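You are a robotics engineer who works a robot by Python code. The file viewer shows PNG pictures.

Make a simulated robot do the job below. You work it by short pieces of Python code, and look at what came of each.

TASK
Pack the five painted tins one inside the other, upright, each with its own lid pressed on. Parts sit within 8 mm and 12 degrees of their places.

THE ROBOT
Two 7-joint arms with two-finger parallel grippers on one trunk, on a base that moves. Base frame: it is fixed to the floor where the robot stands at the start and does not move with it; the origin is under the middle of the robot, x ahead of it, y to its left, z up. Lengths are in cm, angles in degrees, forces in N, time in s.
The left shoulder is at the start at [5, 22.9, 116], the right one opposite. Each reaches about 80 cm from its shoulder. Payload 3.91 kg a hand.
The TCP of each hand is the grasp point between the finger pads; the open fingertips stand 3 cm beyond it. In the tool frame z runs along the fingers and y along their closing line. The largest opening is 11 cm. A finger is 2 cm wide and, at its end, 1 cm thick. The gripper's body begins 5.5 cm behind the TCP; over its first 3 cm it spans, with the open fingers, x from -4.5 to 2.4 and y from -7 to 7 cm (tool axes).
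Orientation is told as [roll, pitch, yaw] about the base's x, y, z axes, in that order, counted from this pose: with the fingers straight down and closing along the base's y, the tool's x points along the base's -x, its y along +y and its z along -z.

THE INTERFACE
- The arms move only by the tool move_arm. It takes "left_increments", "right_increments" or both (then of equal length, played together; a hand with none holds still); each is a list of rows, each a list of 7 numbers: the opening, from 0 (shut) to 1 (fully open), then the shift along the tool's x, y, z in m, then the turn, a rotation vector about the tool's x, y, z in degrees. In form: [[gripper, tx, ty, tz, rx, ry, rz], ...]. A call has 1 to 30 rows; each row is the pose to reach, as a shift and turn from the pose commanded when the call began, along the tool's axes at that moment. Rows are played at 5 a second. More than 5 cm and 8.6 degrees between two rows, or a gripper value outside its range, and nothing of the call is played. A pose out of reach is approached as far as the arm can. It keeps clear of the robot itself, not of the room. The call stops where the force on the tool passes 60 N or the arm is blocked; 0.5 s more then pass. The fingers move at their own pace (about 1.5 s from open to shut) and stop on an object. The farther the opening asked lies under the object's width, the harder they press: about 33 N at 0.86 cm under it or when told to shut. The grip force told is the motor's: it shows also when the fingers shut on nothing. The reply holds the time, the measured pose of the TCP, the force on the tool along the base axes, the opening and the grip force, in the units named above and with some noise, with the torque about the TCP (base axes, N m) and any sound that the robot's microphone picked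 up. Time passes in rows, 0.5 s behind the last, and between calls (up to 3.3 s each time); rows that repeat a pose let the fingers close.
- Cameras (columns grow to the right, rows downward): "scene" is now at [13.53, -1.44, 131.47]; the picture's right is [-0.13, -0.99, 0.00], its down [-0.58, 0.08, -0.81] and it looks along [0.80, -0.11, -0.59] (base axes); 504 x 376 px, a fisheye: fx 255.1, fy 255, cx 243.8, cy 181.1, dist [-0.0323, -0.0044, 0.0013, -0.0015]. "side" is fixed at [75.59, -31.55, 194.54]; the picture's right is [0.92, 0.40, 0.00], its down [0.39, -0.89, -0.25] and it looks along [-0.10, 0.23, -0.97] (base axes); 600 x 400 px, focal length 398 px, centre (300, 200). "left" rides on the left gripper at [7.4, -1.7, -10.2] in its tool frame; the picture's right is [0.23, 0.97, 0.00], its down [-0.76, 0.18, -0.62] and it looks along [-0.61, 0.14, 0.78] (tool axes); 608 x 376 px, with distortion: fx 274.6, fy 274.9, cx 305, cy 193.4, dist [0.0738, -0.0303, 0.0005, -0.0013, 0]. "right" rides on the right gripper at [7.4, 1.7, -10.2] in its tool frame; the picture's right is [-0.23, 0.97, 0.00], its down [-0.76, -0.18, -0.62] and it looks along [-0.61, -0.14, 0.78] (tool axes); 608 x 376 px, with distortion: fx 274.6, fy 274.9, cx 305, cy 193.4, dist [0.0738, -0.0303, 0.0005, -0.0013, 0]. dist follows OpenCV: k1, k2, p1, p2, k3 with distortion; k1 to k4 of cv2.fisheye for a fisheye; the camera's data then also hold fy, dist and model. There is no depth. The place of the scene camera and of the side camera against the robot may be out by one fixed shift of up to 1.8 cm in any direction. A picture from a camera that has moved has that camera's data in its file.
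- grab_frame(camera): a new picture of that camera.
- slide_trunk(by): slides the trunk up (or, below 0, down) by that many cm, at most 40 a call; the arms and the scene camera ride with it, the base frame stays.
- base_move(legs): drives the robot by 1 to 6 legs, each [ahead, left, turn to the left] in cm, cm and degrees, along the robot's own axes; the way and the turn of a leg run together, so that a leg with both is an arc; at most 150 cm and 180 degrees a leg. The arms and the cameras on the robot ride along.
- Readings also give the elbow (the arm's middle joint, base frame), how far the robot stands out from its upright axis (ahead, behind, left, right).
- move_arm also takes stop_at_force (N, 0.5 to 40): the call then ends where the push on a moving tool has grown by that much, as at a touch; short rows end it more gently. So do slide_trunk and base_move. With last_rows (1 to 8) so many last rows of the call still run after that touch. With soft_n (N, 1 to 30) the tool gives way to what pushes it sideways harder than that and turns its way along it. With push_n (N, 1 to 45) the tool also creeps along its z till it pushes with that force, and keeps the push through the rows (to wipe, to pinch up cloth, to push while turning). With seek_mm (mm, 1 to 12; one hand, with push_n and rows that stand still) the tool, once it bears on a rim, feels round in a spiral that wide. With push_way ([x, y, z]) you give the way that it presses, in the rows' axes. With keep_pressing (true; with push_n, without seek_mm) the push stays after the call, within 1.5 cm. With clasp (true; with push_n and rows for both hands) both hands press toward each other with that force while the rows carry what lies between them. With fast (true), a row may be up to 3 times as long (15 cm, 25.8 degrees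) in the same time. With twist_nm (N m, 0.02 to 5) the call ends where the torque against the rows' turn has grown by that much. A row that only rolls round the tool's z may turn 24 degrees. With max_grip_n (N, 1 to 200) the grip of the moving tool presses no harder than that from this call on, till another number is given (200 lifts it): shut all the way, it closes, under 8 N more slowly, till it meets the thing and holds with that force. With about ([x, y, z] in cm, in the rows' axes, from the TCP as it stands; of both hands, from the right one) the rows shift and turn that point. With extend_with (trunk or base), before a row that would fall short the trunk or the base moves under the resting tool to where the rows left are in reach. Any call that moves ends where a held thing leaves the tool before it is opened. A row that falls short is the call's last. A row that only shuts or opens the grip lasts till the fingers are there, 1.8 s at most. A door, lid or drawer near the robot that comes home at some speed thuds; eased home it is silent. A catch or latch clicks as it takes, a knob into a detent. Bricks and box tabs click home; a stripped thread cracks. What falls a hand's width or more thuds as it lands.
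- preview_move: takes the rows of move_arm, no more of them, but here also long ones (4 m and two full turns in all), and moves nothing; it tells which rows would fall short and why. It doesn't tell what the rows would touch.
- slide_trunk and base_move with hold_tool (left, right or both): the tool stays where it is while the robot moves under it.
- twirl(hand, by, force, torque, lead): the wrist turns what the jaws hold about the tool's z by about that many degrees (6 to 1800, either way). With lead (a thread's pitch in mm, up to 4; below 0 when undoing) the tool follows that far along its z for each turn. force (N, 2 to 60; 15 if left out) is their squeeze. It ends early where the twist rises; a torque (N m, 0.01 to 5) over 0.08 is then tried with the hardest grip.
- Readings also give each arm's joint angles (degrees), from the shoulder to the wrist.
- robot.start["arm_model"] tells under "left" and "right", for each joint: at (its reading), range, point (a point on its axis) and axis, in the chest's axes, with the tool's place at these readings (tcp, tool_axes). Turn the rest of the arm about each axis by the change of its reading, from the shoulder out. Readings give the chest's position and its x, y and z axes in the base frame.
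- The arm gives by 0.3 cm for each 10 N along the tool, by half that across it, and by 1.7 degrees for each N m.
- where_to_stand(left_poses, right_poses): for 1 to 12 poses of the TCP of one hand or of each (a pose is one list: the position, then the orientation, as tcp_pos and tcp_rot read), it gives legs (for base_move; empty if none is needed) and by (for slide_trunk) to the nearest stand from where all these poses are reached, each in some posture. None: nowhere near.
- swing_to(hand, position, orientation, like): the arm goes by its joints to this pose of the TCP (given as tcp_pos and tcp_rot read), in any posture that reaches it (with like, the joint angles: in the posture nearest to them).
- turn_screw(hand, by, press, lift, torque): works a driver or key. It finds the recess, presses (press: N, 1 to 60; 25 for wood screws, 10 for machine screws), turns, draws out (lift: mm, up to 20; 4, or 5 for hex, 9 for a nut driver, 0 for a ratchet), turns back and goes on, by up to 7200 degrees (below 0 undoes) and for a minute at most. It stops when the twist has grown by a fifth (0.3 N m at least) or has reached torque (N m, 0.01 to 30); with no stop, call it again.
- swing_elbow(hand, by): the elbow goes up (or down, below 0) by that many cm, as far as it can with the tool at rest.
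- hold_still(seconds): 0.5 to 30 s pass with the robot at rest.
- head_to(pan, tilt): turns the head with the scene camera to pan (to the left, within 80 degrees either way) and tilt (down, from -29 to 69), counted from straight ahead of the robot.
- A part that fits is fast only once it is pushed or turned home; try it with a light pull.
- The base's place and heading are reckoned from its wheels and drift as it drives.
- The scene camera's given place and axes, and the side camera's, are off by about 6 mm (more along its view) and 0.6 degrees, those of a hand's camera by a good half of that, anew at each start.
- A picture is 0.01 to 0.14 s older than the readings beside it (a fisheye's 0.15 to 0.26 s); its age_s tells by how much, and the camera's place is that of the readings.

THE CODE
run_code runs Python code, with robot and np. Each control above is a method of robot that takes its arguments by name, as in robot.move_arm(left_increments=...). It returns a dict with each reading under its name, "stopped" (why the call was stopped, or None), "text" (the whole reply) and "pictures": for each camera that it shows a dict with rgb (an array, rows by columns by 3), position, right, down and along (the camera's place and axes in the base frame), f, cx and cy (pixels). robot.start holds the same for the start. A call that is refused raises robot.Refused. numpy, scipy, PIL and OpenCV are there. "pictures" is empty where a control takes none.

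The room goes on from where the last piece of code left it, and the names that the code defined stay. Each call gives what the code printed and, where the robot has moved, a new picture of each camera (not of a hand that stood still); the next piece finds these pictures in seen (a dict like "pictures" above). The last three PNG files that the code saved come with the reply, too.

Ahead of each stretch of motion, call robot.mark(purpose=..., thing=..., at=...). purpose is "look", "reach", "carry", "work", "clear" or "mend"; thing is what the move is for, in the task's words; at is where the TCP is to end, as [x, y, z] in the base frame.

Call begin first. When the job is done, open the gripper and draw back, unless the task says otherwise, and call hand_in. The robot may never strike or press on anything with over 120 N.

Request:
begin()

```text
The code runs in /workdir/runs/start0.
time_s: 0.0
left_tcp_pos: [38.29, 16.47, 112.95]
left_tcp_rot: [-0.1, -0.1, -0.1]
left_wrist_force: [0.0, -0.3, 0.4]
left_moment: [-0.01, 0.02, -0.02]
left_finger_gap: 10.98
left_grasp_force: 0.0
left_joint angles: [108.3, 44.2, -81.3, 111.9, -69.3, 104.4, -108.6]
left_elbow: [27.12, 43.08, 123.63]
right_tcp_pos: [37.97, -17.02, 118.64]
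right_tcp_rot: [0.1, 0.1, 0.0]
right_wrist_force: [-0.3, -0.1, 0.2]
right_moment: [0.04, 0.0, 0.0]
right_finger_gap: 10.99
right_grasp_force: 0.1
right_joint angles: [107.8, 41.2, -70.5, 105.9, -66.5, 115.2, -107.6]
right_elbow: [28.23, -41.88, 124.22]
trunk travel left (down, up): [-38.0, 12.3]
robot x, y, heading: [-0.44, -0.22, 0.2]
stands out: [42.8, 29.5, 49.3, 48.7]
chest position: [-0.03, -0.01, 115.84]
chest axes: [[1.0, 0.0, 0.0], [0.0, 1.0, 0.0], [0.0, 0.0, 1.0]]
head pan, tilt: [-7.7, 35.8]
at 0 s; pictures: scene, right, left, side
```

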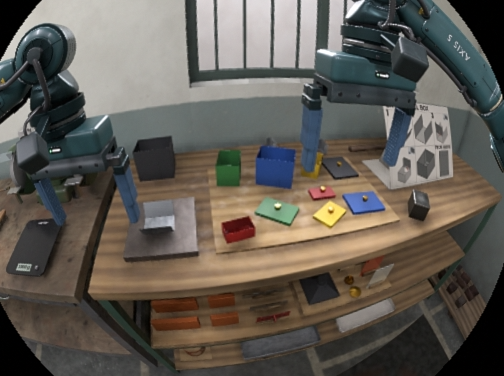

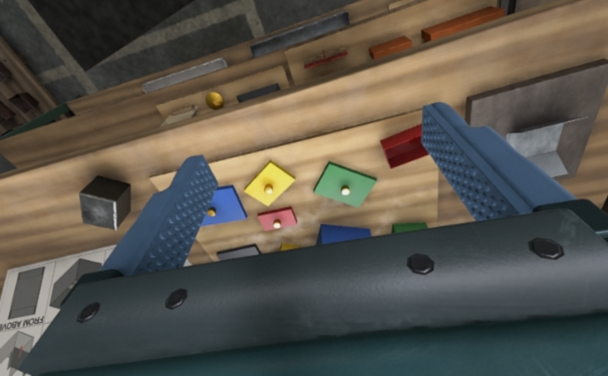

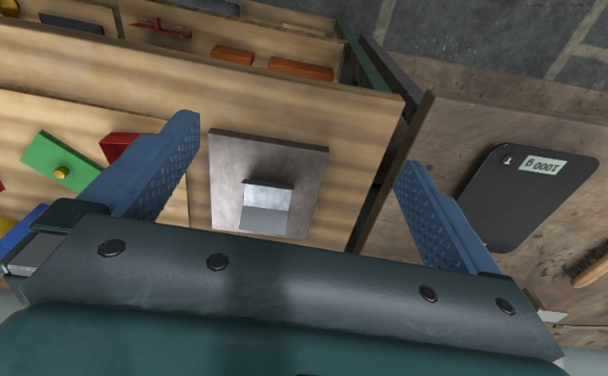

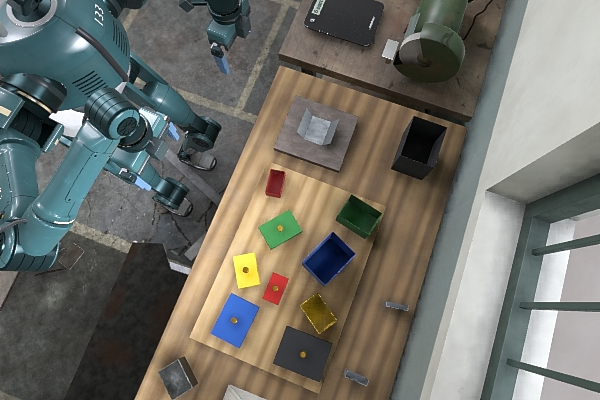

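```python
from PIL import Image
import cv2, pickle
print(robot.start.keys())
P=robot.start['pictures']
for k,v in P.items():
    print(k,{a:(b if a!='rgb' else b.shape) for a,b in v.items()})
def save(rgb,name,box=None,s=3):
    im=Image.fromarray(np.asarray(rgb).astype(np.uint8))
    if box: im=im.crop(box)
    im=im.resize((int(im.width*s),int(im.height*s)),Image.LANCZOS)
    im.save(name)
save(P['scene']['rgb'],'a.png',(100,90,480,290),4)
save(P['side']['rgb'],'b.png',(140,70,480,400),4)
print(robot.start['arm_model'])
```

```text
dict_keys(['stopped', 'text', 'time_s', 'left_tcp_pos', 'left_tcp_rot', 'left_wrist_force', 'left_moment', 'left_finger_gap', 'left_grasp_force', 'left_joint angles', 'left_elbow', 'right_tcp_pos', 'right_tcp_rot', 'right_wrist_force', 'right_moment', 'right_finger_gap', 'right_grasp_force', 'right_joint angles', 'right_elbow', 'trunk travel left (down, up)', 'robot x, y, heading', 'stands out', 'chest position', 'chest axes', 'head pan, tilt', 'pictures', 'arm_model'])
scene {'position': array([ 13.53,  -1.44, 131.47]), 'right': array([-0.1338, -0.991 ,  0.    ]), 'down': array([-0.5801,  0.0783, -0.8108]), 'along': array([ 0.8035, -0.1085, -0.5853]), 'f': 255.1, 'cx': 243.8, 'cy': 181.1, 'fy': 255.0, 'dist': array([-0.0323, -0.0044,  0.0013, -0.0015]), 'model': 'fisheye', 'age_s': 0.238, 'rgb': (376, 504, 3)}
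right {'position': array([ 30.63, -15.15, 128.9 ]), 'right': array([2.249e-01, 9.744e-01, 9.000e-04]), 'down': array([ 0.7624, -0.1766,  0.6225]), 'along': array([ 0.6067, -0.1393, -0.7826]), 'f': 274.6, 'cx': 305.0, 'cy': 193.4, 'fy': 274.9, 'dist': array([ 0.0738, -0.0303,  0.0005, -0.0013,  0.    ]), 'model': 'radial', 'age_s': 0.015, 'rgb': (376, 608, 3)}
left {'position': array([ 30.79,  14.55, 123.09]), 'right': array([-2.269e-01,  9.740e-01, -7.000e-04]), 'down': array([0.7606, 0.1777, 0.6244]), 'along': array([ 0.6083,  0.1412, -0.7811]), 'f': 274.6, 'cx': 305.0, 'cy': 193.4, 'fy': 274.9, 'dist': array([ 0.0738, -0.0303,  0.0005, -0.0013,  0.    ]), 'model': 'radial', 'age_s': 0.025, 'rgb': (376, 608, 3)}
side {'position': array([ 75.59, -31.55, 194.54]), 'right': array([0.9155, 0.4024, 0.    ]), 'down': array([ 0.3899, -0.887 , -0.2474]), 'along': array([-0.0996,  0.2265, -0.9689]), 'f': 397.6, 'cx': 300.0, 'cy': 200.0, 'age_s': 0.109, 'rgb': (400, 600, 3)}
{'left': {'at': [108.33, 44.16, -81.29, 111.87, -69.32, 104.43, -108.58], 'range': [[-66.0, 170.0], [-23.0, 147.0], [-147.0, 147.0], [2.0, 144.0], [-164.0, 164.0], [-115.0, 115.0], [-172.0, 172.0]], 'point': [[5.0, 16.46, 0.0], [5.0, 22.9, 0.0], [11.33, 29.38, 2.1], [27.32, 43.08, 7.71], [32.0, 35.04, 10.8], [38.3, 16.32, 15.91], [38.31, 16.31, 10.41]], 'axis': [[0.0, -1.0, 0.0], [-0.3145, 0.0, 0.9493], [-0.681, -0.6967, -0.2256], [0.411, -0.1086, -0.9051], [-0.3088, 0.9176, -0.2503], [0.9476, 0.3194, 0.0019], [-0.0022, 0.0005, 1.0]], 'slides': [False, False, False, False, False, False, False], 'tcp': [38.34, 16.31, -3.09], 'tool_axes': [[-1.0, -0.0008, -0.0022], [-0.0008, 1.0, -0.0005], [0.0022, -0.0005, -1.0]]}, 'right': {'at': [107.75, 41.18, -70.45, 105.86, -66.5, 115.16, -107.59], 'range': [[-66.0, 170.0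], [-23.0, 147.0], [-147.0, 147.0], [2.0, 144.0], [-164.0, 164.0], [-115.0, 115.0], [-172.0, 172.0]], 'point': [[5.0, -16.46, 0.0], [5.0, -22.9, 0.0], [11.67, -29.02, 2.13], [28.2, -41.89, 8.13], [32.48, -34.49, 12.94], [38.08, -16.9, 21.62], [38.07, -16.9, 16.12]], 'axis': [[0.0, -1.0, 0.0], [0.3049, 0.0, -0.9524], [0.7169, -0.6584, 0.2295], [-0.4971, -0.2519, 0.8303], [0.2743, 0.8622, 0.4258], [-0.9531, 0.3026, 0.0014], [-0.0011, 0.001, -1.0]], 'slides': [False, False, False, False, False, False, False], 'tcp': [38.06, -16.88, 2.62], 'tool_axes': [[-1.0, 0.0003, 0.0011], [0.0003, 1.0, 0.001], [-0.0011, 0.001, -1.0]]}}
at 0 s; pictures: a.png, b.png
```

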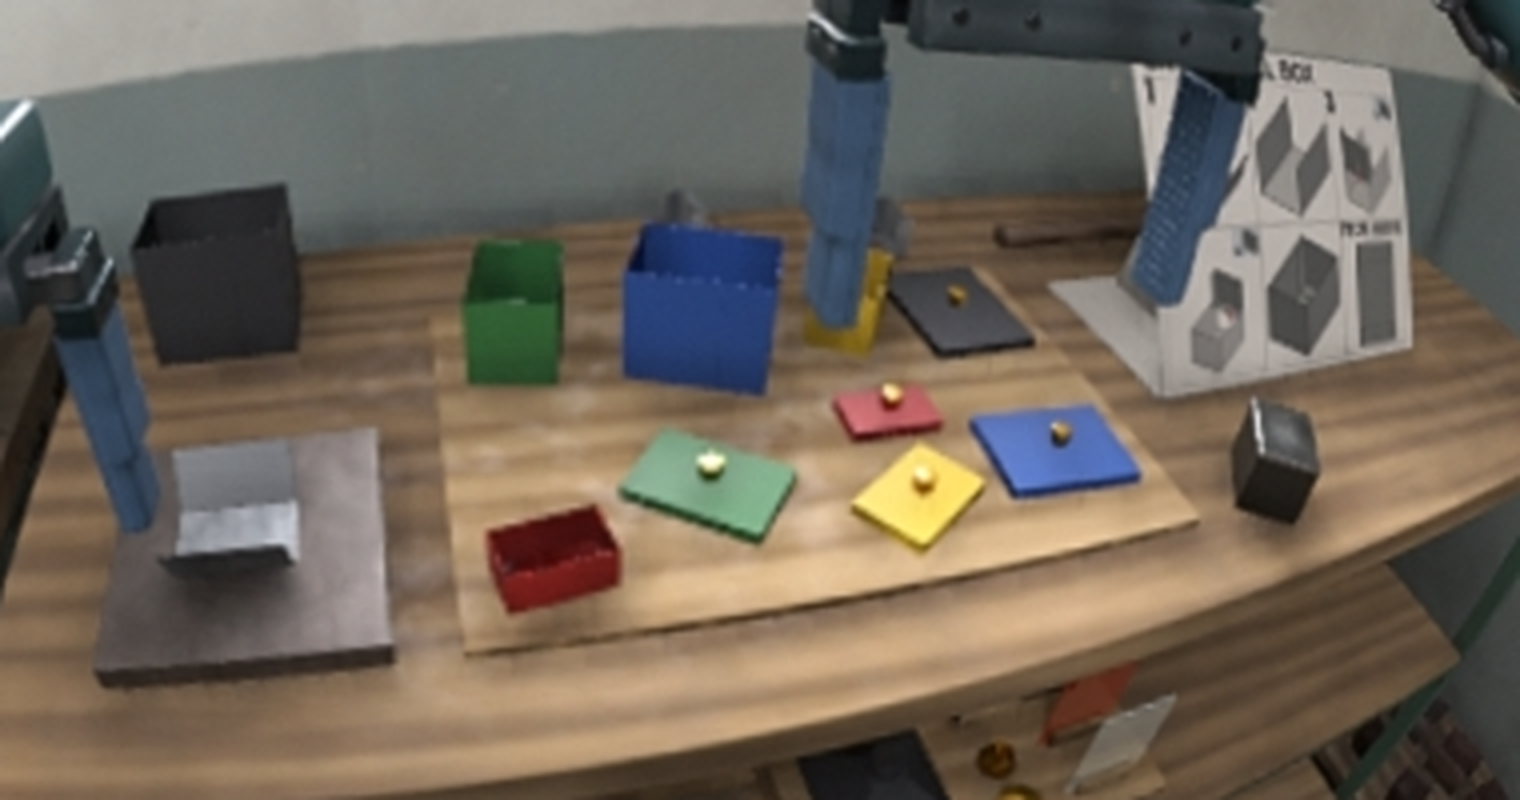

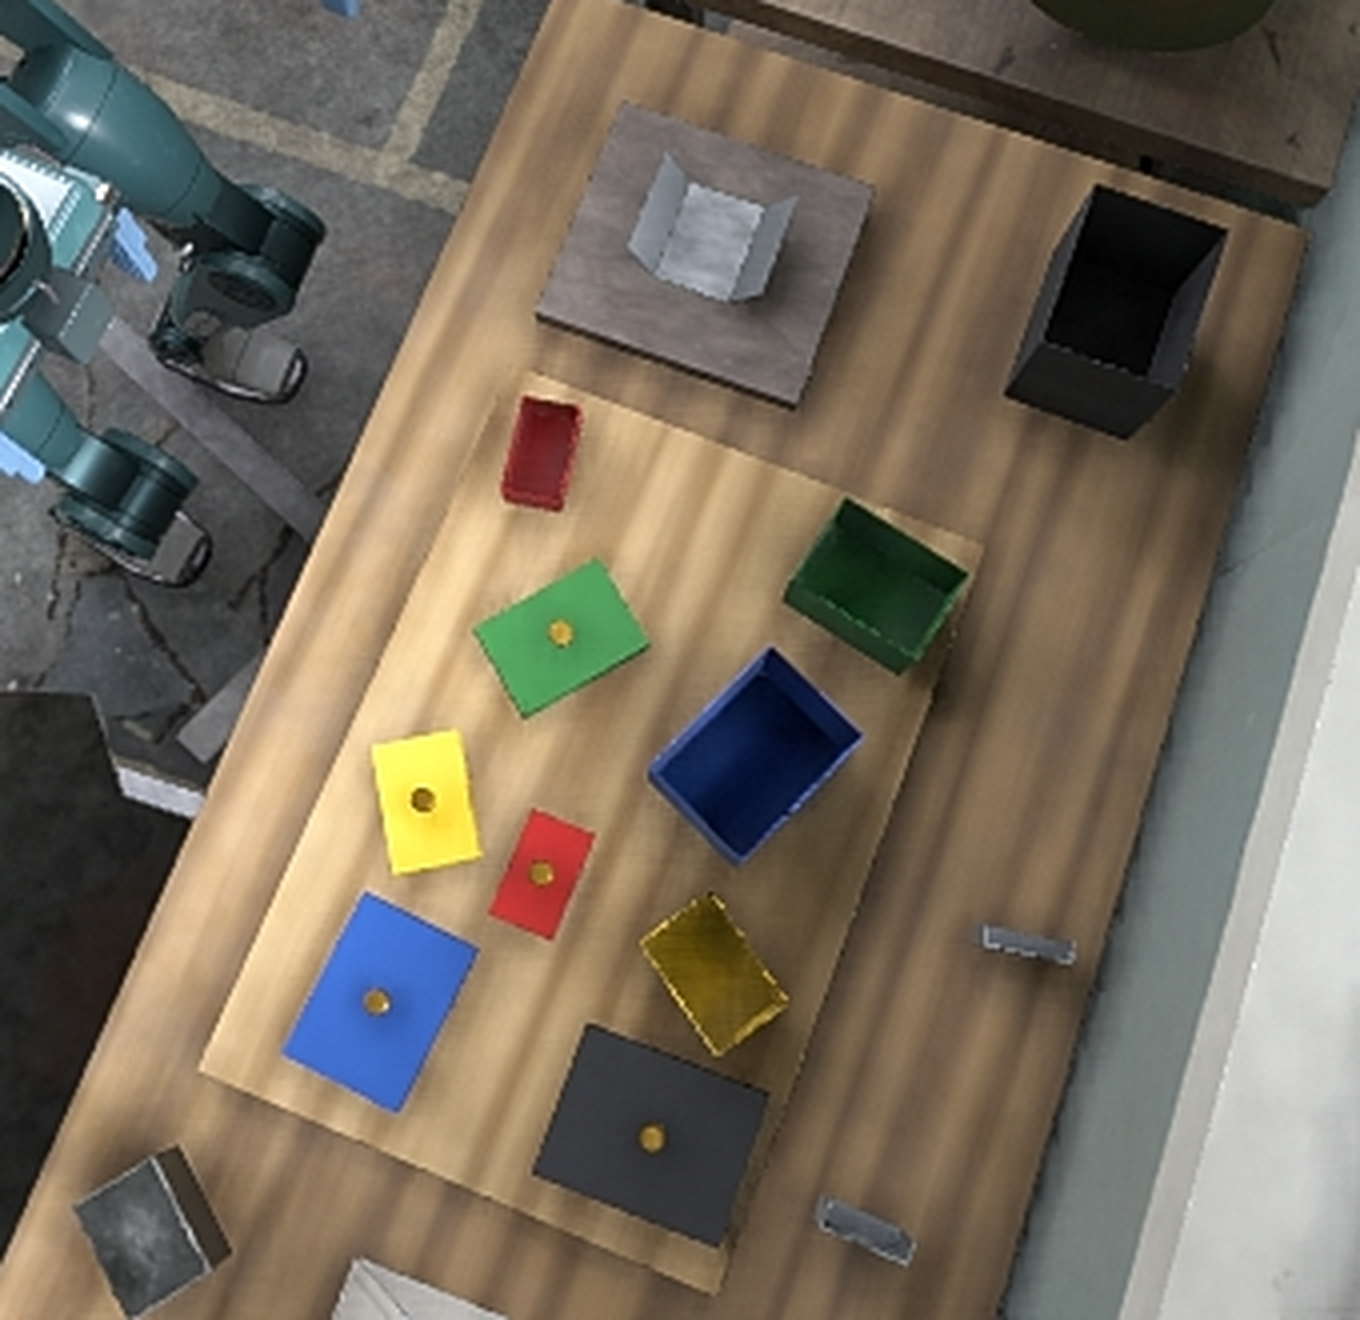

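```python
import time
def avg(cam,n=8):
    fr=[robot.grab_frame(camera=cam) for _ in range(n)]
    ps=[f['pictures'][cam] if 'pictures' in f else f for f in fr]
    p=dict(ps[-1]); 
    p['rgb']=np.mean([q['rgb'].astype(float) for q in ps],0)
    for k in ['position','right','down','along']:
        p[k]=np.mean([q[k] for q in ps],0)
    p['all']=[q['rgb'] for q in ps]
    return p
t=time.time()
r=robot.grab_frame(camera='side')
print(r.keys(), r.get('text'), time.time()-t)
A0={c:avg(c) for c in ['scene','side','left','right']}
print(time.time()-t)
for c in A0: print(c,A0[c]['position'],A0[c]['along'],np.std(np.array(A0[c]['all']).astype(float),0).mean())
save(A0['right']['rgb'],'a.png',(60,60,608,290),3)
save(A0['left']['rgb'],'b.png',(0,60,400,290),3)
```

```text
dict_keys(['stopped', 'text', 'taken', 'pictures']) taken 0.5991590023040771
14.89582633972168
scene [ 13.53  -1.44 131.47] [ 0.8035 -0.1085 -0.5853] 0.6880276025274764
side [ 75.59 -31.55 194.54] [-0.0996  0.2265 -0.9689] 0.7138909615231953
left [ 30.79  14.55 123.09] [ 0.6083  0.1412 -0.7811] 4.470632588750855
right [ 30.63 -15.15 128.9 ] [ 0.6067 -0.1393 -0.7826] 4.3861568760395775
at 0 s; pictures: a.png, b.png
```

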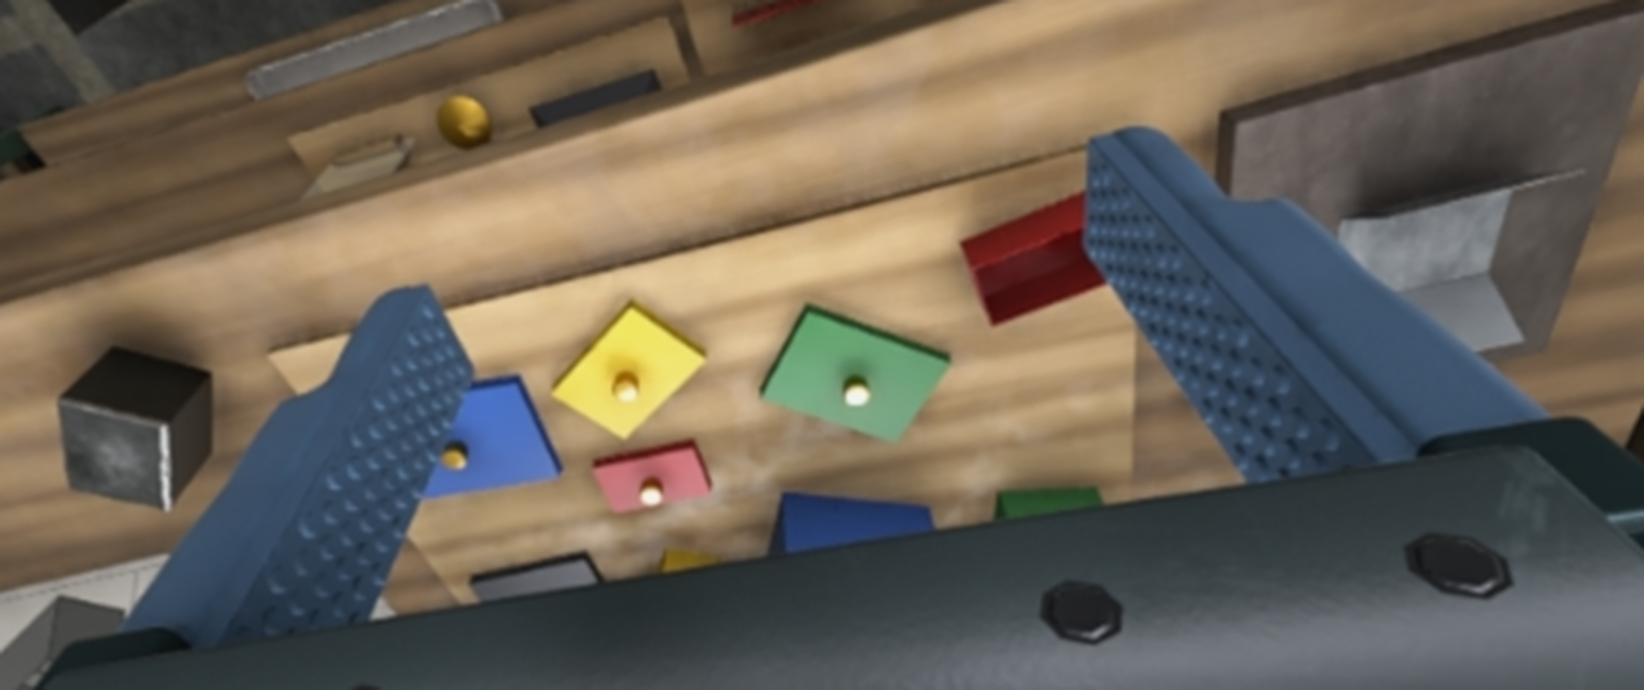

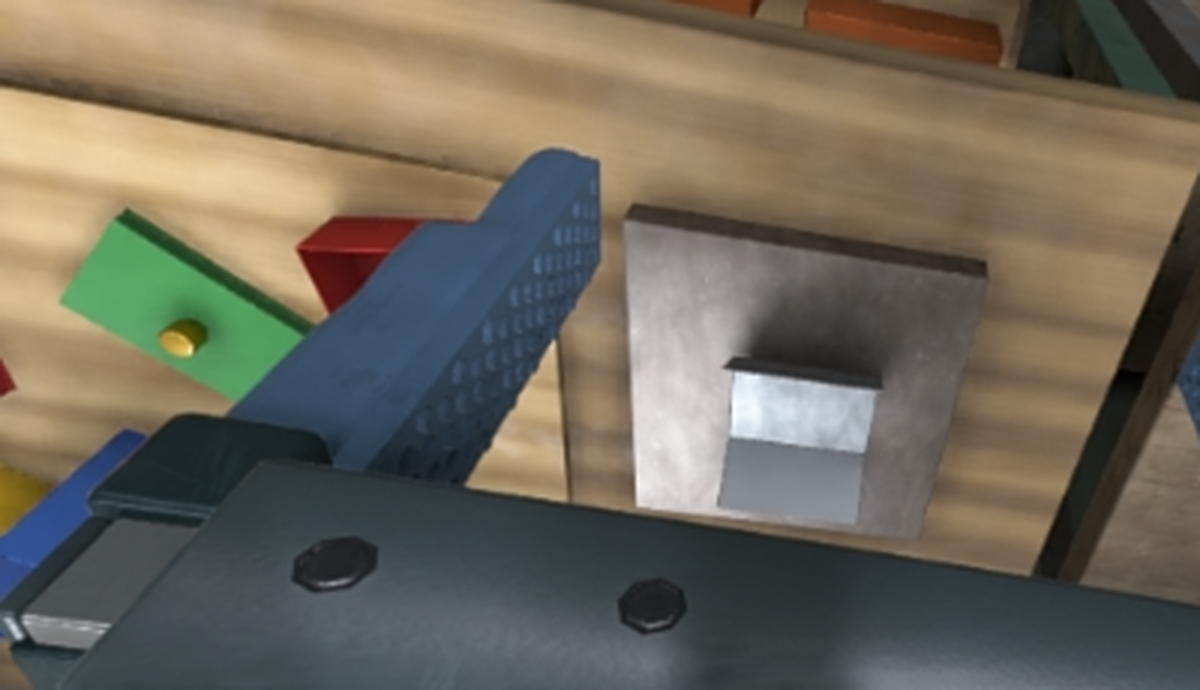

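```python
from scipy.spatial.transform import Rotation as Ro
from scipy.optimize import least_squares
np.set_printoptions(precision=2,suppress=True,linewidth=150)
def camR(p):
    R=np.array([p['right'],p['down'],p['along']],float).T
    u,s,vt=np.linalg.svd(R); return u@vt
def projc(p,c):
    c=np.atleast_2d(c)
    f=p['f']; fy=p.get('fy',f); m=p.get('model')
    if m=='fisheye':
        r=np.hypot(c[:,0],c[:,1]); th=np.arctan2(r,c[:,2]); k=p['dist']
        td=th*(1+k[0]*th**2+k[1]*th**4+k[2]*th**6+k[3]*th**8)
        x=c[:,0]/np.maximum(r,1e-9)*td; y=c[:,1]/np.maximum(r,1e-9)*td
    else:
        x=c[:,0]/c[:,2]; y=c[:,1]/c[:,2]
        if m=='radial':
            k1,k2,p1,p2,k3=p['dist']; r2=x*x+y*y; g=1+k1*r2+k2*r2**2+k3*r2**3
            x,y=x*g+2*p1*x*y+p2*(r2+2*x*x), y*g+p1*(r2+2*y*y)+2*p2*x*y
    return np.c_[f*x+p['cx'],fy*y+p['cy']]
def pose(p,d=None):
    R=camR(p); t=np.array(p['position'],float)
    if d is not None:
        t=t+R@d[:3]; R=R@Ro.from_rotvec(np.radians(d[3:6])).as_matrix()
    return R,t
def proj(p,X,d=None):
    R,t=pose(p,d); return projc(p,(np.atleast_2d(X)-t)@R)
def ray(p,uv,d=None):
    R,t=pose(p,d)
    x0=np.array([(uv[0]-p['cx'])/p['f'],(uv[1]-p['cy'])/p['f']])
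    s=least_squares(lambda x:projc(p,np.r_[x,1])[0]-uv,x0).x
    v=R@np.r_[s,1]; return t,v/np.linalg.norm(v)
def onz(p,uv,z,d=None):
    t,v=ray(p,np.array(uv,float),d); return t+v*(z-t[2])/v[2]
def tri(obs):
    A=np.zeros((3,3));b=np.zeros(3)
    for o in obs:
        t,v=ray(o[0],np.array(o[1],float),o[2] if len(o)>2 else None); M=np.eye(3)-np.outer(v,v);A+=M;b+=M@t
    X=np.linalg.solve(A,b)
    return X,[ (proj(o[0],X,o[2] if len(o)>2 else None)[0]-o[1]).round(1) for o in obs]
sc=lambda x,y:np.array([100+x/4,90+y/4]); sd=lambda x,y:np.array([140+x/4,70+y/4])
rt=lambda x,y:np.array([60+x/3,60+y/3]); lf=lambda x,y:np.array([x/3,60+y/3])
pts={
'gknob':{'scene':sc(711,460),'side':sd(560,633),'right':rt(857,396),'left':lf(178,342)},
'yknob':{'scene':sc(924,475),'side':sd(422,800),'right':rt(626,391)},
'rknob':{'scene':sc(892,391),'side':sd(541,874),'right':rt(651,495)},
'bknob':{'scene':sc(1061,430),'side':sd(375,1002),'right':rt(453,459)},
'kknob':{'scene':sc(958,292),'side':sd(651,1138)},
'g1':{'scene':sc(760,534),'side':sd(472,631),'right':rt(807,310),'left':lf(118,216)},
'boardFL':{'scene':sc(466,652),'side':sd(512,367)},
'boardFR':{'scene':sc(1198,519),'side':sd(199,1070),'right':rt(269,354)},
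'plateFR':{'scene':sc(395,647),'side':sd(536,314),'right':rt(1235,121),'left':lf(625,221)},
'plateFL':{'scene':sc(95,670),'side':sd(623,101),'left':lf(987,277)},
'plateBR':{'scene':sc(378,428),'side':sd(797,402),'left':lf(636,507)},
'plateBL':{'side':sd(875,186),'left':lf(920,538)},
}
for k,o in pts.items():
    print(k,*tri([(A0[c],uv) for c,uv in o.items()]))
```

```text
gknob [ 62.82 -15.92  87.9 ] [array([-4.5, -2.7]), array([ 0.2, -0.5]), array([-6.4, -3.1]), array([-1.8, -0.7])]
yknob [ 59.07 -29.91  87.9 ] [array([-4.3, -2.6]), array([-0.1, -0.2]), array([-6.6, -3.6])]
rknob [ 68.22 -31.08  87.91] [array([-4.2, -2.3]), array([-0.3, -0.3]), array([-6.3, -2.8])]
bknob [ 61.89 -42.75  87.83] [array([-4.1, -2.4]), array([-0.1,  0.1]), array([-6.5, -3.7])]
kknob [ 81.12 -43.81  87.01] [array([-1.9, -0.3]), array([-2.2,  1.7])]
g1 [ 57.08 -17.93  86.19] [array([-4.6, -2.3]), array([ 0.5, -0.6]), array([-6.4, -2.6]), array([-2.6, -1.4])]
boardFL [50.92  0.46 84.42] [array([-2.3, -0.6]), array([-1.1,  1.5])]
boardFR [ 52.92 -51.58  85.28] [array([-4.1, -2.3]), array([-0.3,  0.6]), array([-7.4, -4.4])]
plateFR [51.22  4.97 86.36] [array([-4.8, -4.1]), array([-0.2, -0.6]), array([-8.4, -0.8]), array([-0.9, -3.9])]
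plateFL [50.29 22.9  85.83] [array([-1.8, -2.6]), array([0.1, 1.3]), array([ 0.4, -4.4])]
plateBR [71.27  5.83 86.01] [array([-2.6, -2.2]), array([-0.6,  1.7]), array([-0.5, -3.3])]
plateBL [70.17 24.01 86.74] [array([ 0.1, -0.1]), array([-0.1, -0.1])]
at 0 s; pictures: none, as the robot has not moved
```

```python
def savg(rgb,name,box,s,gam=1.0):
    a=np.asarray(rgb,float); a=255*(np.clip(a,0,255)/255)**gam
    im=Image.fromarray(a.astype(np.uint8)).crop(box)
    im=im.resize((int(im.width*s),int(im.height*s)),Image.BICUBIC); im.save(name)
savg(A0['side']['rgb'],'a.png',(250,105,460,295),7,0.6)
savg(A0['scene']['rgb'],'b.png',(120,125,330,255),7,0.7)
savg(A0['side']['rgb'],'c.png',(185,235,365,400),7,0.8)
```

```text
at 0 s; pictures: a.png, b.png, c.png
```

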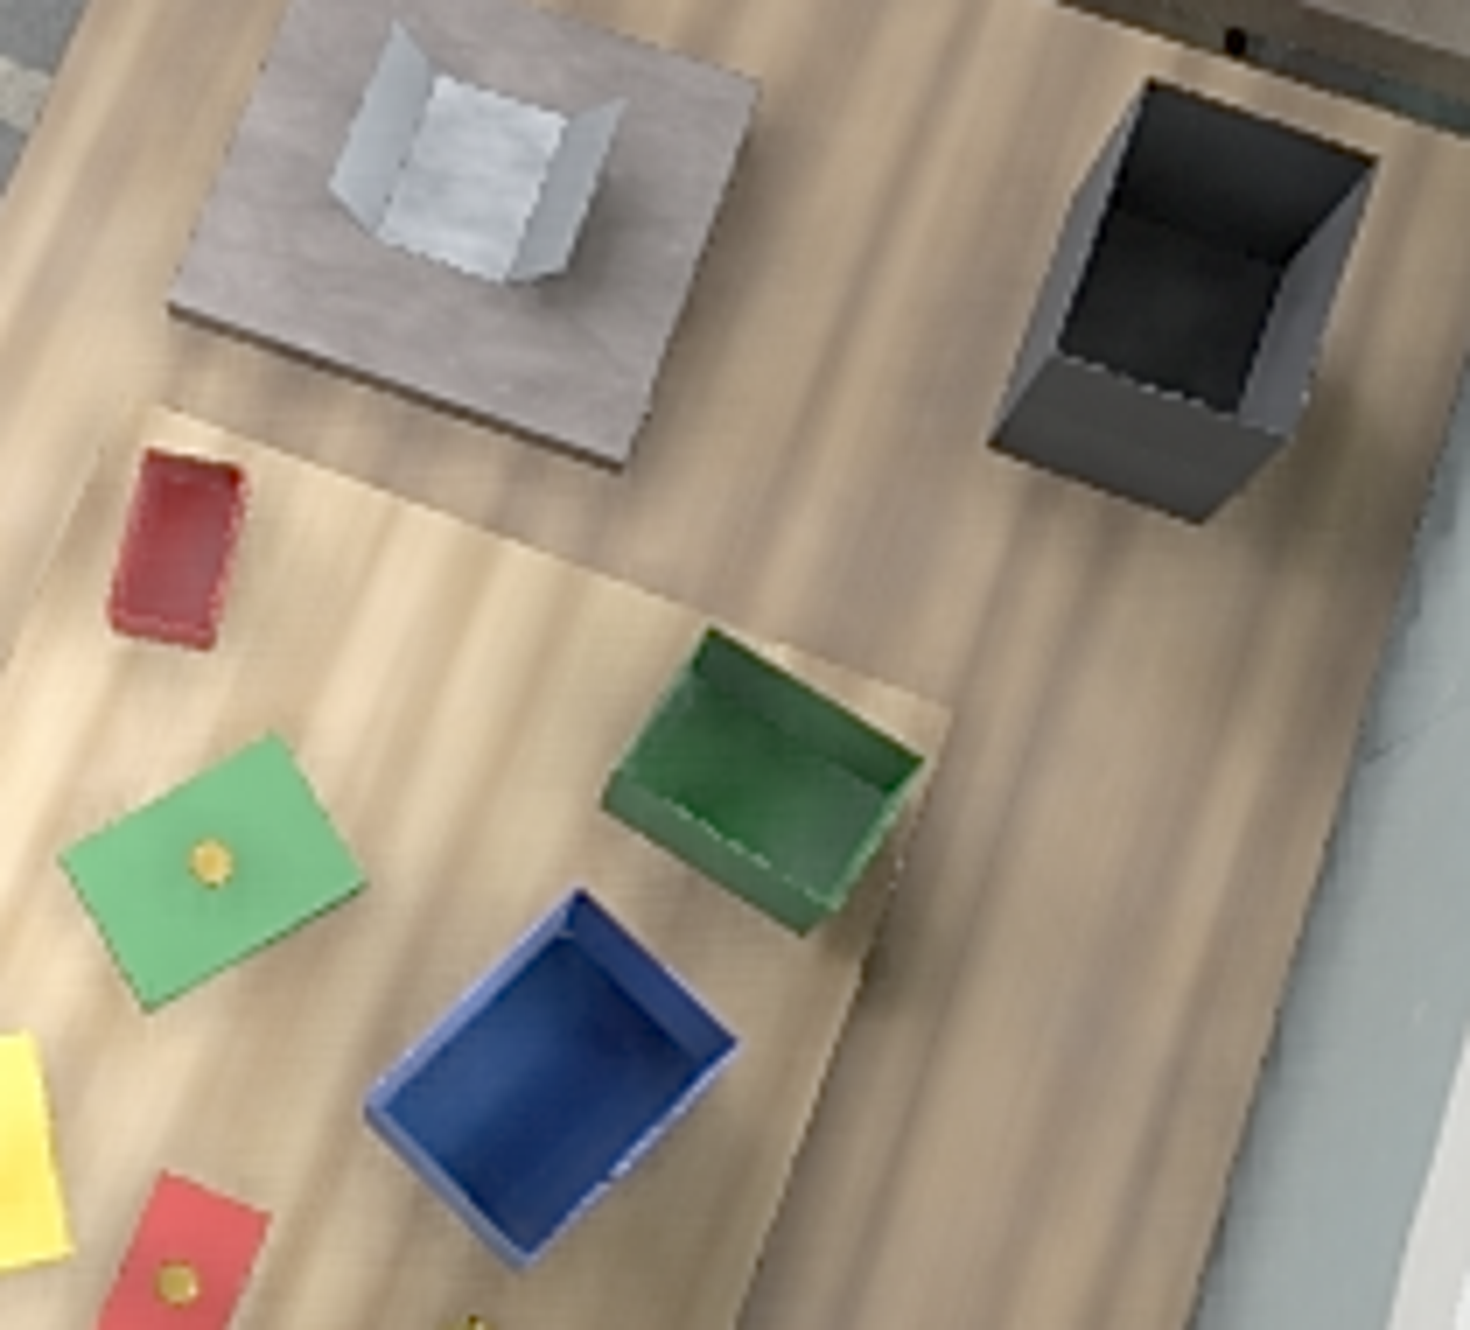

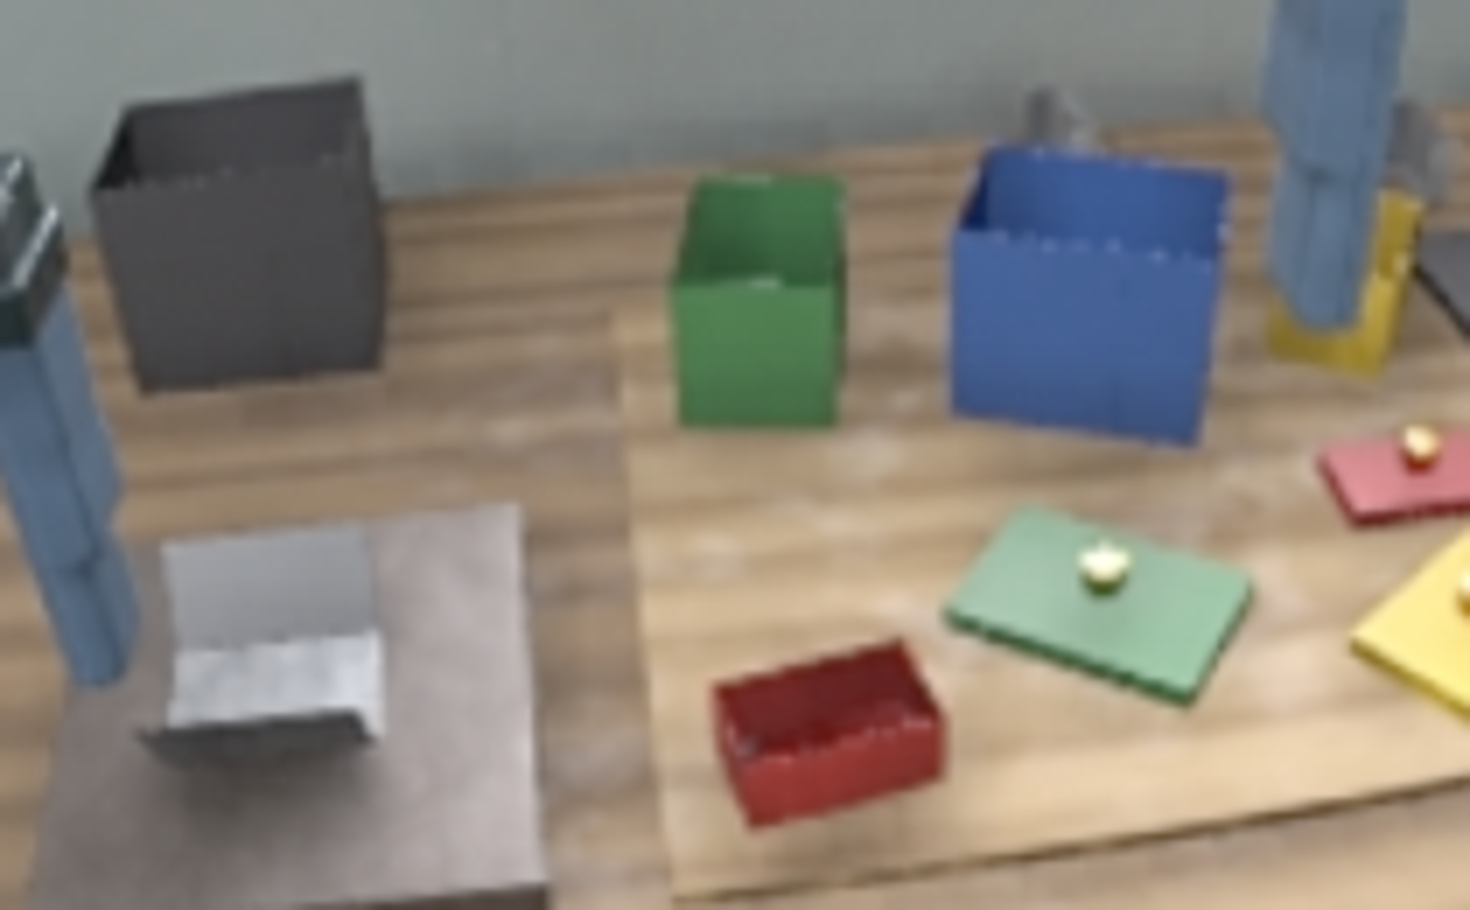

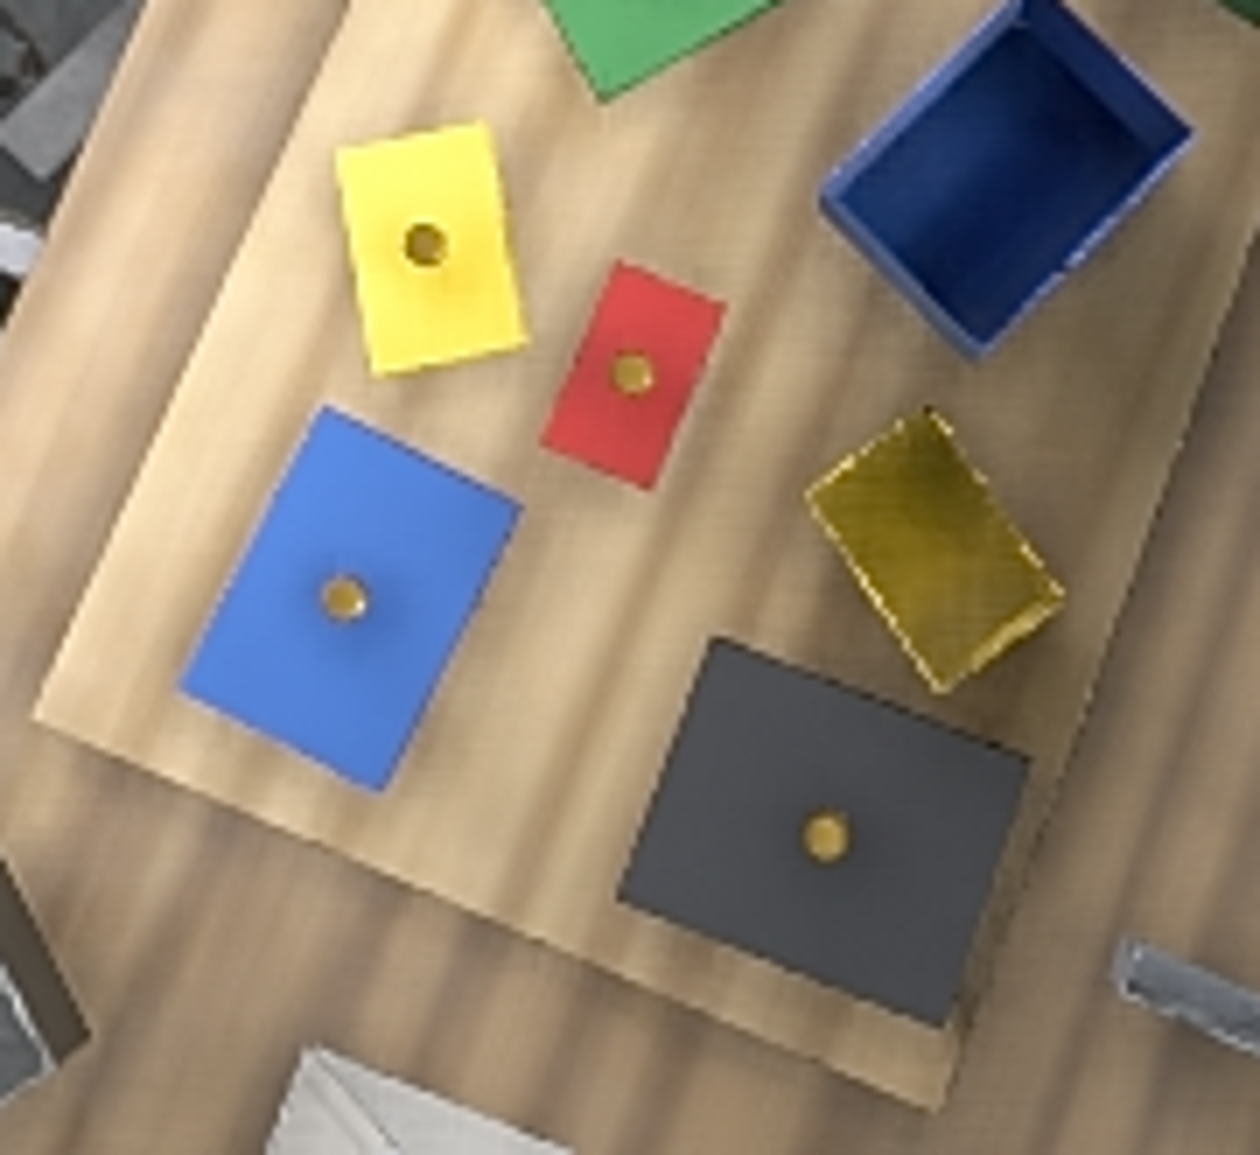

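```python
sa=lambda x,y:np.array([250+x/7,105+y/7]); sb=lambda x,y:np.array([120+x/7,125+y/7]); s_c=lambda x,y:np.array([185+x/7,235+y/7])
# corners: (cam, uv, top/bottom)
C={
'Tk':[('side',sa(1147,78),1),('side',sa(1379,157),1),('side',sa(1291,434),1),('side',sa(1054,352),1),('side',sa(987,445),0),('side',sa(1202,525),0),
      ('scene',sb(124,106),1),('scene',sb(359,75),1),('scene',sb(368,158),1),('scene',sb(90,190),1),('scene',sb(141,393),0),('scene',sb(380,368),0)],
'Tg':[('side',sa(709,624),1),('side',sa(926,760),1),('side',sa(833,910),1),('side',sa(613,770),1),('side',sa(600,805),0),('side',sa(805,938),0),
      ('scene',sb(697,177),1),('scene',sb(843,176),1),('scene',sb(838,284),1),('scene',sb(670,285),1),('scene',sb(681,426),0),('scene',sb(836,426),0),('right',rt(998,490),0),('right',rt(1099,489),0)],
'Tb':[('side',sa(580,886),1),('side',sa(742,1042),1),('side',sa(523,1272),1),('side',sa(362,1108),1),
      ('scene',sb(990,144),1),('scene',sb(1231,173),1),('scene',sb(1222,262),1),('scene',sb(952,231),1),('scene',sb(952,412),0),('scene',sb(1197,445),0),('right',rt(783,493),0),('right',rt(930,507),0)],
'Tr':[('side',sa(146,448),1),('side',sa(248,462),1),('side',sa(214,632),1),('side',sa(107,614),1),('side',sa(213,651),0),
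      ('scene',sb(711,684),1),('scene',sb(901,639),1),('scene',sb(946,714),1),('scene',sb(742,764),1),('scene',sb(752,828),0),('scene',sb(944,777),0),
      ('right',rt(961,242),0),('right',rt(971,268),1),('right',rt(994,325),1),('left',lf(298,248),1),('left',lf(332,217),0)],
'Ty':[('side',s_c(929,406),1),('side',s_c(1066,598),1),('side',s_c(941,692),1),('side',s_c(805,495),1),('scene',sb(1268,358),0),('scene',sb(1379,378),0),('scene',sb(1422,198),1),('right',rt(665,549),0)],
'Lg':[('side',sa(273,732),1),('side',sa(367,879),1),('side',sa(149,1008),1),('side',sa(57,859),1),
      ('scene',sb(1026,504),1),('scene',sb(1254,576),1),('scene',sb(1190,692),1),('scene',sb(944,607),1),
      ('right',rt(807,310),1),('right',rt(950,361),1),('right',rt(897,442),1),('right',rt(762,397),1),('left',lf(118,216),1),('left',lf(60,301),1),('left',lf(127,207),0)],
'Ly':[('side',s_c(334,149),1),('side',s_c(487,119),1),('side',s_c(528,343),1),('side',s_c(373,378),1),
      ('right',rt(632,306),1),('right',rt(706,358),1),('right',rt(625,438),1),('right',rt(553,395),1),('scene',sc(919,443),1),('scene',sc(985,483),1),('scene',sc(921,544),1),('scene',sc(852,503),1)],
'Lr':[('side',s_c(618,259),1),('side',s_c(727,305),1),('side',s_c(651,492),1),('side',s_c(539,444),1),
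      ('right',rt(593,465),1),('right',rt(695,446),1),('right',rt(711,490),1),('right',rt(613,513),1),('scene',sc(833,398),1),('scene',sc(853,433),1),('scene',sc(944,422),1)],
'Lb':[('side',s_c(325,404),1),('side',s_c(524,507),1),('side',s_c(380,795),1),('side',s_c(178,690),1),
      ('right',rt(519,379),1),('right',rt(561,476),1),('scene',sc(971,416),1),('scene',sc(1097,404),1),('scene',sc(1141,473),1),('scene',sc(1014,490),1)],
'Lk':[('side',s_c(713,635),1),('side',s_c(1032,761),1),('side',s_c(942,1030),1),('side',s_c(616,899),1),
      ('scene',sc(968,265),1),('scene',sc(1035,338),1),('scene',sc(942,349),1),('right',rt(470,581),1),('right',rt(585,558),1)],
}
SG=np.array([[1,1],[-1,1],[-1,-1],[1,-1]])
def corners(b,top):
    x,y,yaw,L,W,H,z0=b; c,s=np.cos(np.radians(yaw)),np.sin(np.radians(yaw))
    q=SG*[L/2,W/2]
    return np.c_[x+c*q[:,0]-s*q[:,1],y+s*q[:,0]+c*q[:,1],np.full(4,z0+H*top)]
H0={'Tk':12.5,'Tb':10,'Tg':8,'Ty':5.5,'Tr':3}
B={}
for k,o in C.items():
    h=H0.get(k,0.7); q=np.array([onz(A0['side'],u[1],85.3+h) for u in o[:4]])
    e1=(q[1]-q[0]+q[2]-q[3])/2;e2=(q[3]-q[0]+q[2]-q[1])/2
    if np.linalg.norm(e2)>np.linalg.norm(e1): e1,e2=e2,e1
    B[k]=np.array([*q.mean(0)[:2],np.degrees(np.arctan2(e1[1],e1[0]))%180,np.linalg.norm(e1),np.linalg.norm(e2),h,85.3]); print(k,B[k])
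cams=['scene','side','left','right']
free=[k for k in pts if k not in('g1',)]
X0={k:tri([(A0[c],uv) for c,uv in pts[k].items()])[0] for k in free}
def prior(D,sh):
    r=[]
    for c in cams:
        d=D[c]
        if c in('scene','side'):
            r+=list((d[:3]-camR(A0[c]).T@sh)/[.35,.35,.6])+list(d[3:]/.35)
        else: r+=list(d[:3]/[.2,.2,.3])+list(d[3:]/.2)
    return r+list(sh/1.0)
def f1(x):
    D={c:x[6*i:6*i+6] for i,c in enumerate(cams)}; r=prior(D,x[24:27])
    for j,k in enumerate(free):
        for c,uv in pts[k].items(): r+=list((proj(A0[c],x[27+3*j:30+3*j],D[c])[0]-uv)/.5)
    return r
s=least_squares(f1,np.r_[np.zeros(27),np.concatenate([X0[k] for k in free])],loss='soft_l1')
D={c:s.x[6*i:6*i+6] for i,c in enumerate(cams)};print(D,s.x[24:27],s.cost)
for j,k in enumerate(free): print(k,s.x[27+3*j:30+3*j])
x1=s.x
```

```text
Tk [88.89 18.59 92.75 11.8   9.08 12.5  85.3 ]
Tg [ 81.03  -5.12 170.23   9.51   6.75   8.    85.3 ]
Tb [ 78.   -19.21  69.01  11.22   7.97  10.    85.3 ]
Tr [ 56.33  -4.69 102.81   7.12   4.23   3.    85.3 ]
Ty [ 80.99 -32.25 149.4    8.26   5.5    5.5   85.3 ]
Lg [ 62.78 -15.98  54.78   9.93   7.01   0.7   85.3 ]
Ly [ 59.08 -29.85 125.71   8.81   6.02   0.7   85.3 ]
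Lr [ 68.27 -31.08  91.36   7.48   4.58   0.7   85.3 ]
Lb [ 62.01 -42.71  87.67  11.43   8.5    0.7   85.3 ]
Lk [ 81.47 -43.07   3.2   12.61   9.8    0.7   85.3 ]
{'scene': array([-1.11, -0.78,  0.96,  0.33, -0.31, -0.01]), 'side': array([ 1.17, -0.34,  0.21, -0.06, -0.36, -0.05]), 'left': array([ 0.16,  0.07, -0.27, -0.03,  0.07, -0.3 ]), 'right': array([-0.2 , -0.05,  0.47,  0.05, -0.62,  0.27])} [1.02 0.83 0.09] 13.679244079313456
gknob [ 63.25 -15.65  88.15]
yknob [ 59.59 -29.48  88.24]
rknob [ 68.72 -30.69  88.16]
bknob [ 62.37 -42.25  88.2 ]
kknob [ 81.83 -42.6   87.95]
boardFL [51.63  1.09 85.6 ]
boardFR [ 53.45 -50.95  85.76]
plateFR [51.71  5.2  86.49]
plateFL [50.55 23.09 86.75]
plateBR [71.54  6.34 86.78]
plateBL [70.43 24.37 86.64]
at 0 s; pictures: none, as the robot has not moved
```

```python
names=list(C)
for k,o in C.items():
    h=H0.get(k,0.7); q=np.array([onz(A0['side'],u[1],85.7+h,D['side']) for u in o[:4]])
    B[k][:2]=q.mean(0)[:2]; B[k][6]=85.7
OB=[]
for k,o in C.items():
    for c,uv,top in o:
        pr=proj(A0[c],corners(B[k],top),D[c]); i=np.argmin(np.linalg.norm(pr-uv,axis=1)); OB.append((k,c,uv,top,i))
free2=[k for k in free if 'knob' not in k]
def unp(x):
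    D={c:x[6*i:6*i+6] for i,c in enumerate(cams)}; sh=x[24:27]; zb,zt,hl,hk=x[27:31]
    Bn={}
    for j,k in enumerate(names):
        v=x[31+6*j:37+6*j].copy()
        if k[0]=='L': v[5]=hl
        Bn[k]=np.r_[v,zt if k=='Tk' else zb]
    F={k:x[91+3*j:94+3*j] for j,k in enumerate(free2)}
    return D,sh,zb,zt,hl,hk,Bn,F
def f2(x):
    D,sh,zb,zt,hl,hk,Bn,F=unp(x); r=prior(D,sh)
    for k in free2:
        for c,uv in pts[k].items(): r+=list((proj(A0[c],F[k],D[c])[0]-uv)/.5)
    r+=[(F['boardFR'][2]-zb)/.05]+[(F[k][2]-F['plateFR'][2])/.05 for k in('plateFL','plateBR','plateBL')]
    for n in 'gyrbk':
        b=Bn['L'+n]
        for c,uv in pts[n+'knob'].items(): r+=list((proj(A0[c],[b[0],b[1],zb+hl+hk],D[c])[0]-uv)/.6)
    for k,c,uv,top,i in OB: r+=list((proj(A0[c],corners(Bn[k],top)[i],D[c])[0]-uv)/.4)
    return r
x=np.r_[x1[:27],85.7,85.3,.7,1.5,np.concatenate([B[k][:6] for k in names]),np.concatenate([x1[27+3*free.index(k):30+3*free.index(k)] for k in free2])]
s=least_squares(f2,x,loss='soft_l1',max_nfev=30)
D,sh,zb,zt,hl,hk,B,F=unp(s.x)
print(D,sh,zb,zt,hl,hk,s.cost,np.std(s.fun))
for k in B: print(k,B[k])
print(F)
```

```text
{'scene': array([-0.94, -0.27,  0.85,  0.73, -0.32,  0.09]), 'side': array([ 0.82, -0.63,  0.12, -0.23, -0.28,  0.06]), 'left': array([ 0.07,  0.01, -0.31,  0.03,  0.04, -0.53]), 'right': array([-0.07, -0.  ,  0.35,  0.16, -0.91,  0.29])} [ 0.56  0.85 -0.03] 85.96279756531823 85.04791520401903 0.7730924511457589 1.5226725879761354 147.2146637886671 2.460427565345699
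Tk [89.24 19.54 92.75 11.97  9.22 11.31 85.05]
Tg [ 81.25  -4.69 170.37   9.53   6.79   7.04  85.96]
Tb [ 78.23 -18.74  68.87  10.98   7.98   9.04  85.96]
Tr [ 56.61  -4.61 102.62   6.96   4.1    3.02  85.96]
Ty [ 81.15 -31.96 149.61   8.18   5.47   5.37  85.96]
Lg [ 63.04 -15.75  54.37   9.83   7.1    0.77  85.96]
Ly [ 59.44 -29.61 125.68   8.69   5.74   0.77  85.96]
Lr [ 68.46 -30.79  91.05   7.41   4.5    0.77  85.96]
Lb [ 62.22 -42.38  87.64  11.38   8.42   0.77  85.96]
Lk [ 81.62 -42.71   3.17  12.52   9.69   0.77  85.96]
{'boardFL': array([51.49,  0.97, 85.59]), 'boardFR': array([ 53.2 , -51.01,  85.95]), 'plateFR': array([51.57,  5.06, 86.65]), 'plateFL': array([50.48, 22.96, 86.66]), 'plateBR': array([71.55,  6.21, 86.67]), 'plateBL': array([70.3 , 24.24, 86.65])}
at 0 s; pictures: none, as the robot has not moved
```

```python
for k,c,uv,top,i in OB:
    e=proj(A0[c],corners(B[k],top)[i],D[c])[0]-uv
    if np.linalg.norm(e)>.9: print(k,c,uv,top,i,e)
for k in free2:
    for c,uv in pts[k].items(): print(k,c,proj(A0[c],F[k],D[c])[0]-uv)
for n in 'gyrbk':
    b=B['L'+n]
    for c,uv in pts[n+'knob'].items(): print(n,c,proj(A0[c],[b[0],b[1],zb+hl+hk],D[c])[0]-uv)
def boxedges(b):
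    t=corners(b,1);o=corners(b,0)
    return [(t[i],t[(i+1)%4]) for i in range(4)]+[(o[i],o[(i+1)%4]) for i in range(4)]+[(t[i],o[i]) for i in range(4)]
def overlay(p,d,edges,name,box=None,s=3,gam=.8,col=(255,0,255)):
    a=np.asarray(p['rgb'],float); a=(255*(np.clip(a,0,255)/255)**gam).astype(np.uint8)
    if box is None: box=(0,0,a.shape[1],a.shape[0])
    im=Image.fromarray(a).crop(box); im=np.array(im.resize((int(im.width*s),int(im.height*s)),Image.BICUBIC))
    R,t=pose(p,d)
    for e in edges:
        X=np.linspace(e[0],e[1],12) if len(e)==2 else np.array(e)
        cc=(X-t)@R
        X=X[(cc[:,2]>1)&(np.hypot(cc[:,0],cc[:,1])<1.6*cc[:,2])]
        if len(X)<2: continue
        uv=(proj(p,X,d)-box[:2])*s-.5
        cv2.polylines(im,[(uv*16).round().astype(np.int32)],False,col,1,cv2.LINE_AA,4)
    Image.fromarray(im).save(name)
E=[e for k in B for e in boxedges(B[k])]
overlay(A0['scene'],D['scene'],E,'a.png',(120,125,400,255),5)
overlay(A0['right'],D['right'],E,'b.png',(180,110,450,260),5)
```

```text
Tk scene [137.71 140.14] 1 0 [-4.3  11.49]
Tk scene [171.29 135.71] 1 1 [-1.55 11.33]
Tk scene [172.57 147.57] 1 1 [-2.83 -0.53]
Tb side [324.71 286.71] 1 2 [ 0.65 -0.88]
Tr left [110.67 132.33] 0 1 [0.93 0.11]
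Lg left [ 39.33 132.  ] 1 1 [-1.01  0.19]
Lr right [297.   223.33] 1 3 [0.55 0.76]
Lb scene [374.25 191.  ] 1 2 [-1.15  0.23]
boardFL scene [0.11 0.03]
boardFL side [ 0.09 -0.12]
boardFR scene [ 0.22 -0.62]
boardFR side [ 0.04 -0.18]
boardFR right [-0.02 -0.08]
plateFR scene [-0.51 -0.58]
plateFR side [-0.01 -0.22]
plateFR right [0.08 0.35]
plateFR left [-0.21 -1.  ]
plateFL scene [0.28 0.08]
plateFL side [-0.17  0.29]
plateFL left [0.3  0.14]
plateBR scene [-0.09 -0.12]
plateBR side [0.13 0.62]
plateBR left [ 0.2  -0.41]
plateBL side [-0.03 -0.22]
plateBL left [-0.12  0.06]
g scene [0.2  0.29]
g side [ 0.02 -0.26]
g right [-0.03 -0.61]
g left [-0.56 -0.06]
y scene [ 0.18 -0.19]
y side [ 0.4  -0.02]
y right [-0.11 -0.2 ]
r scene [0.06 0.29]
r side [-0.15 -0.25]
r right [ 0.03 -0.01]
b scene [ 0.22 -0.36]
b side [0.39 0.11]
b right [ 0.19 -0.09]
k scene [ 0.15 -0.39]
k side [ 0.18 -0.17]
at 0 s; pictures: a.png, b.png
```

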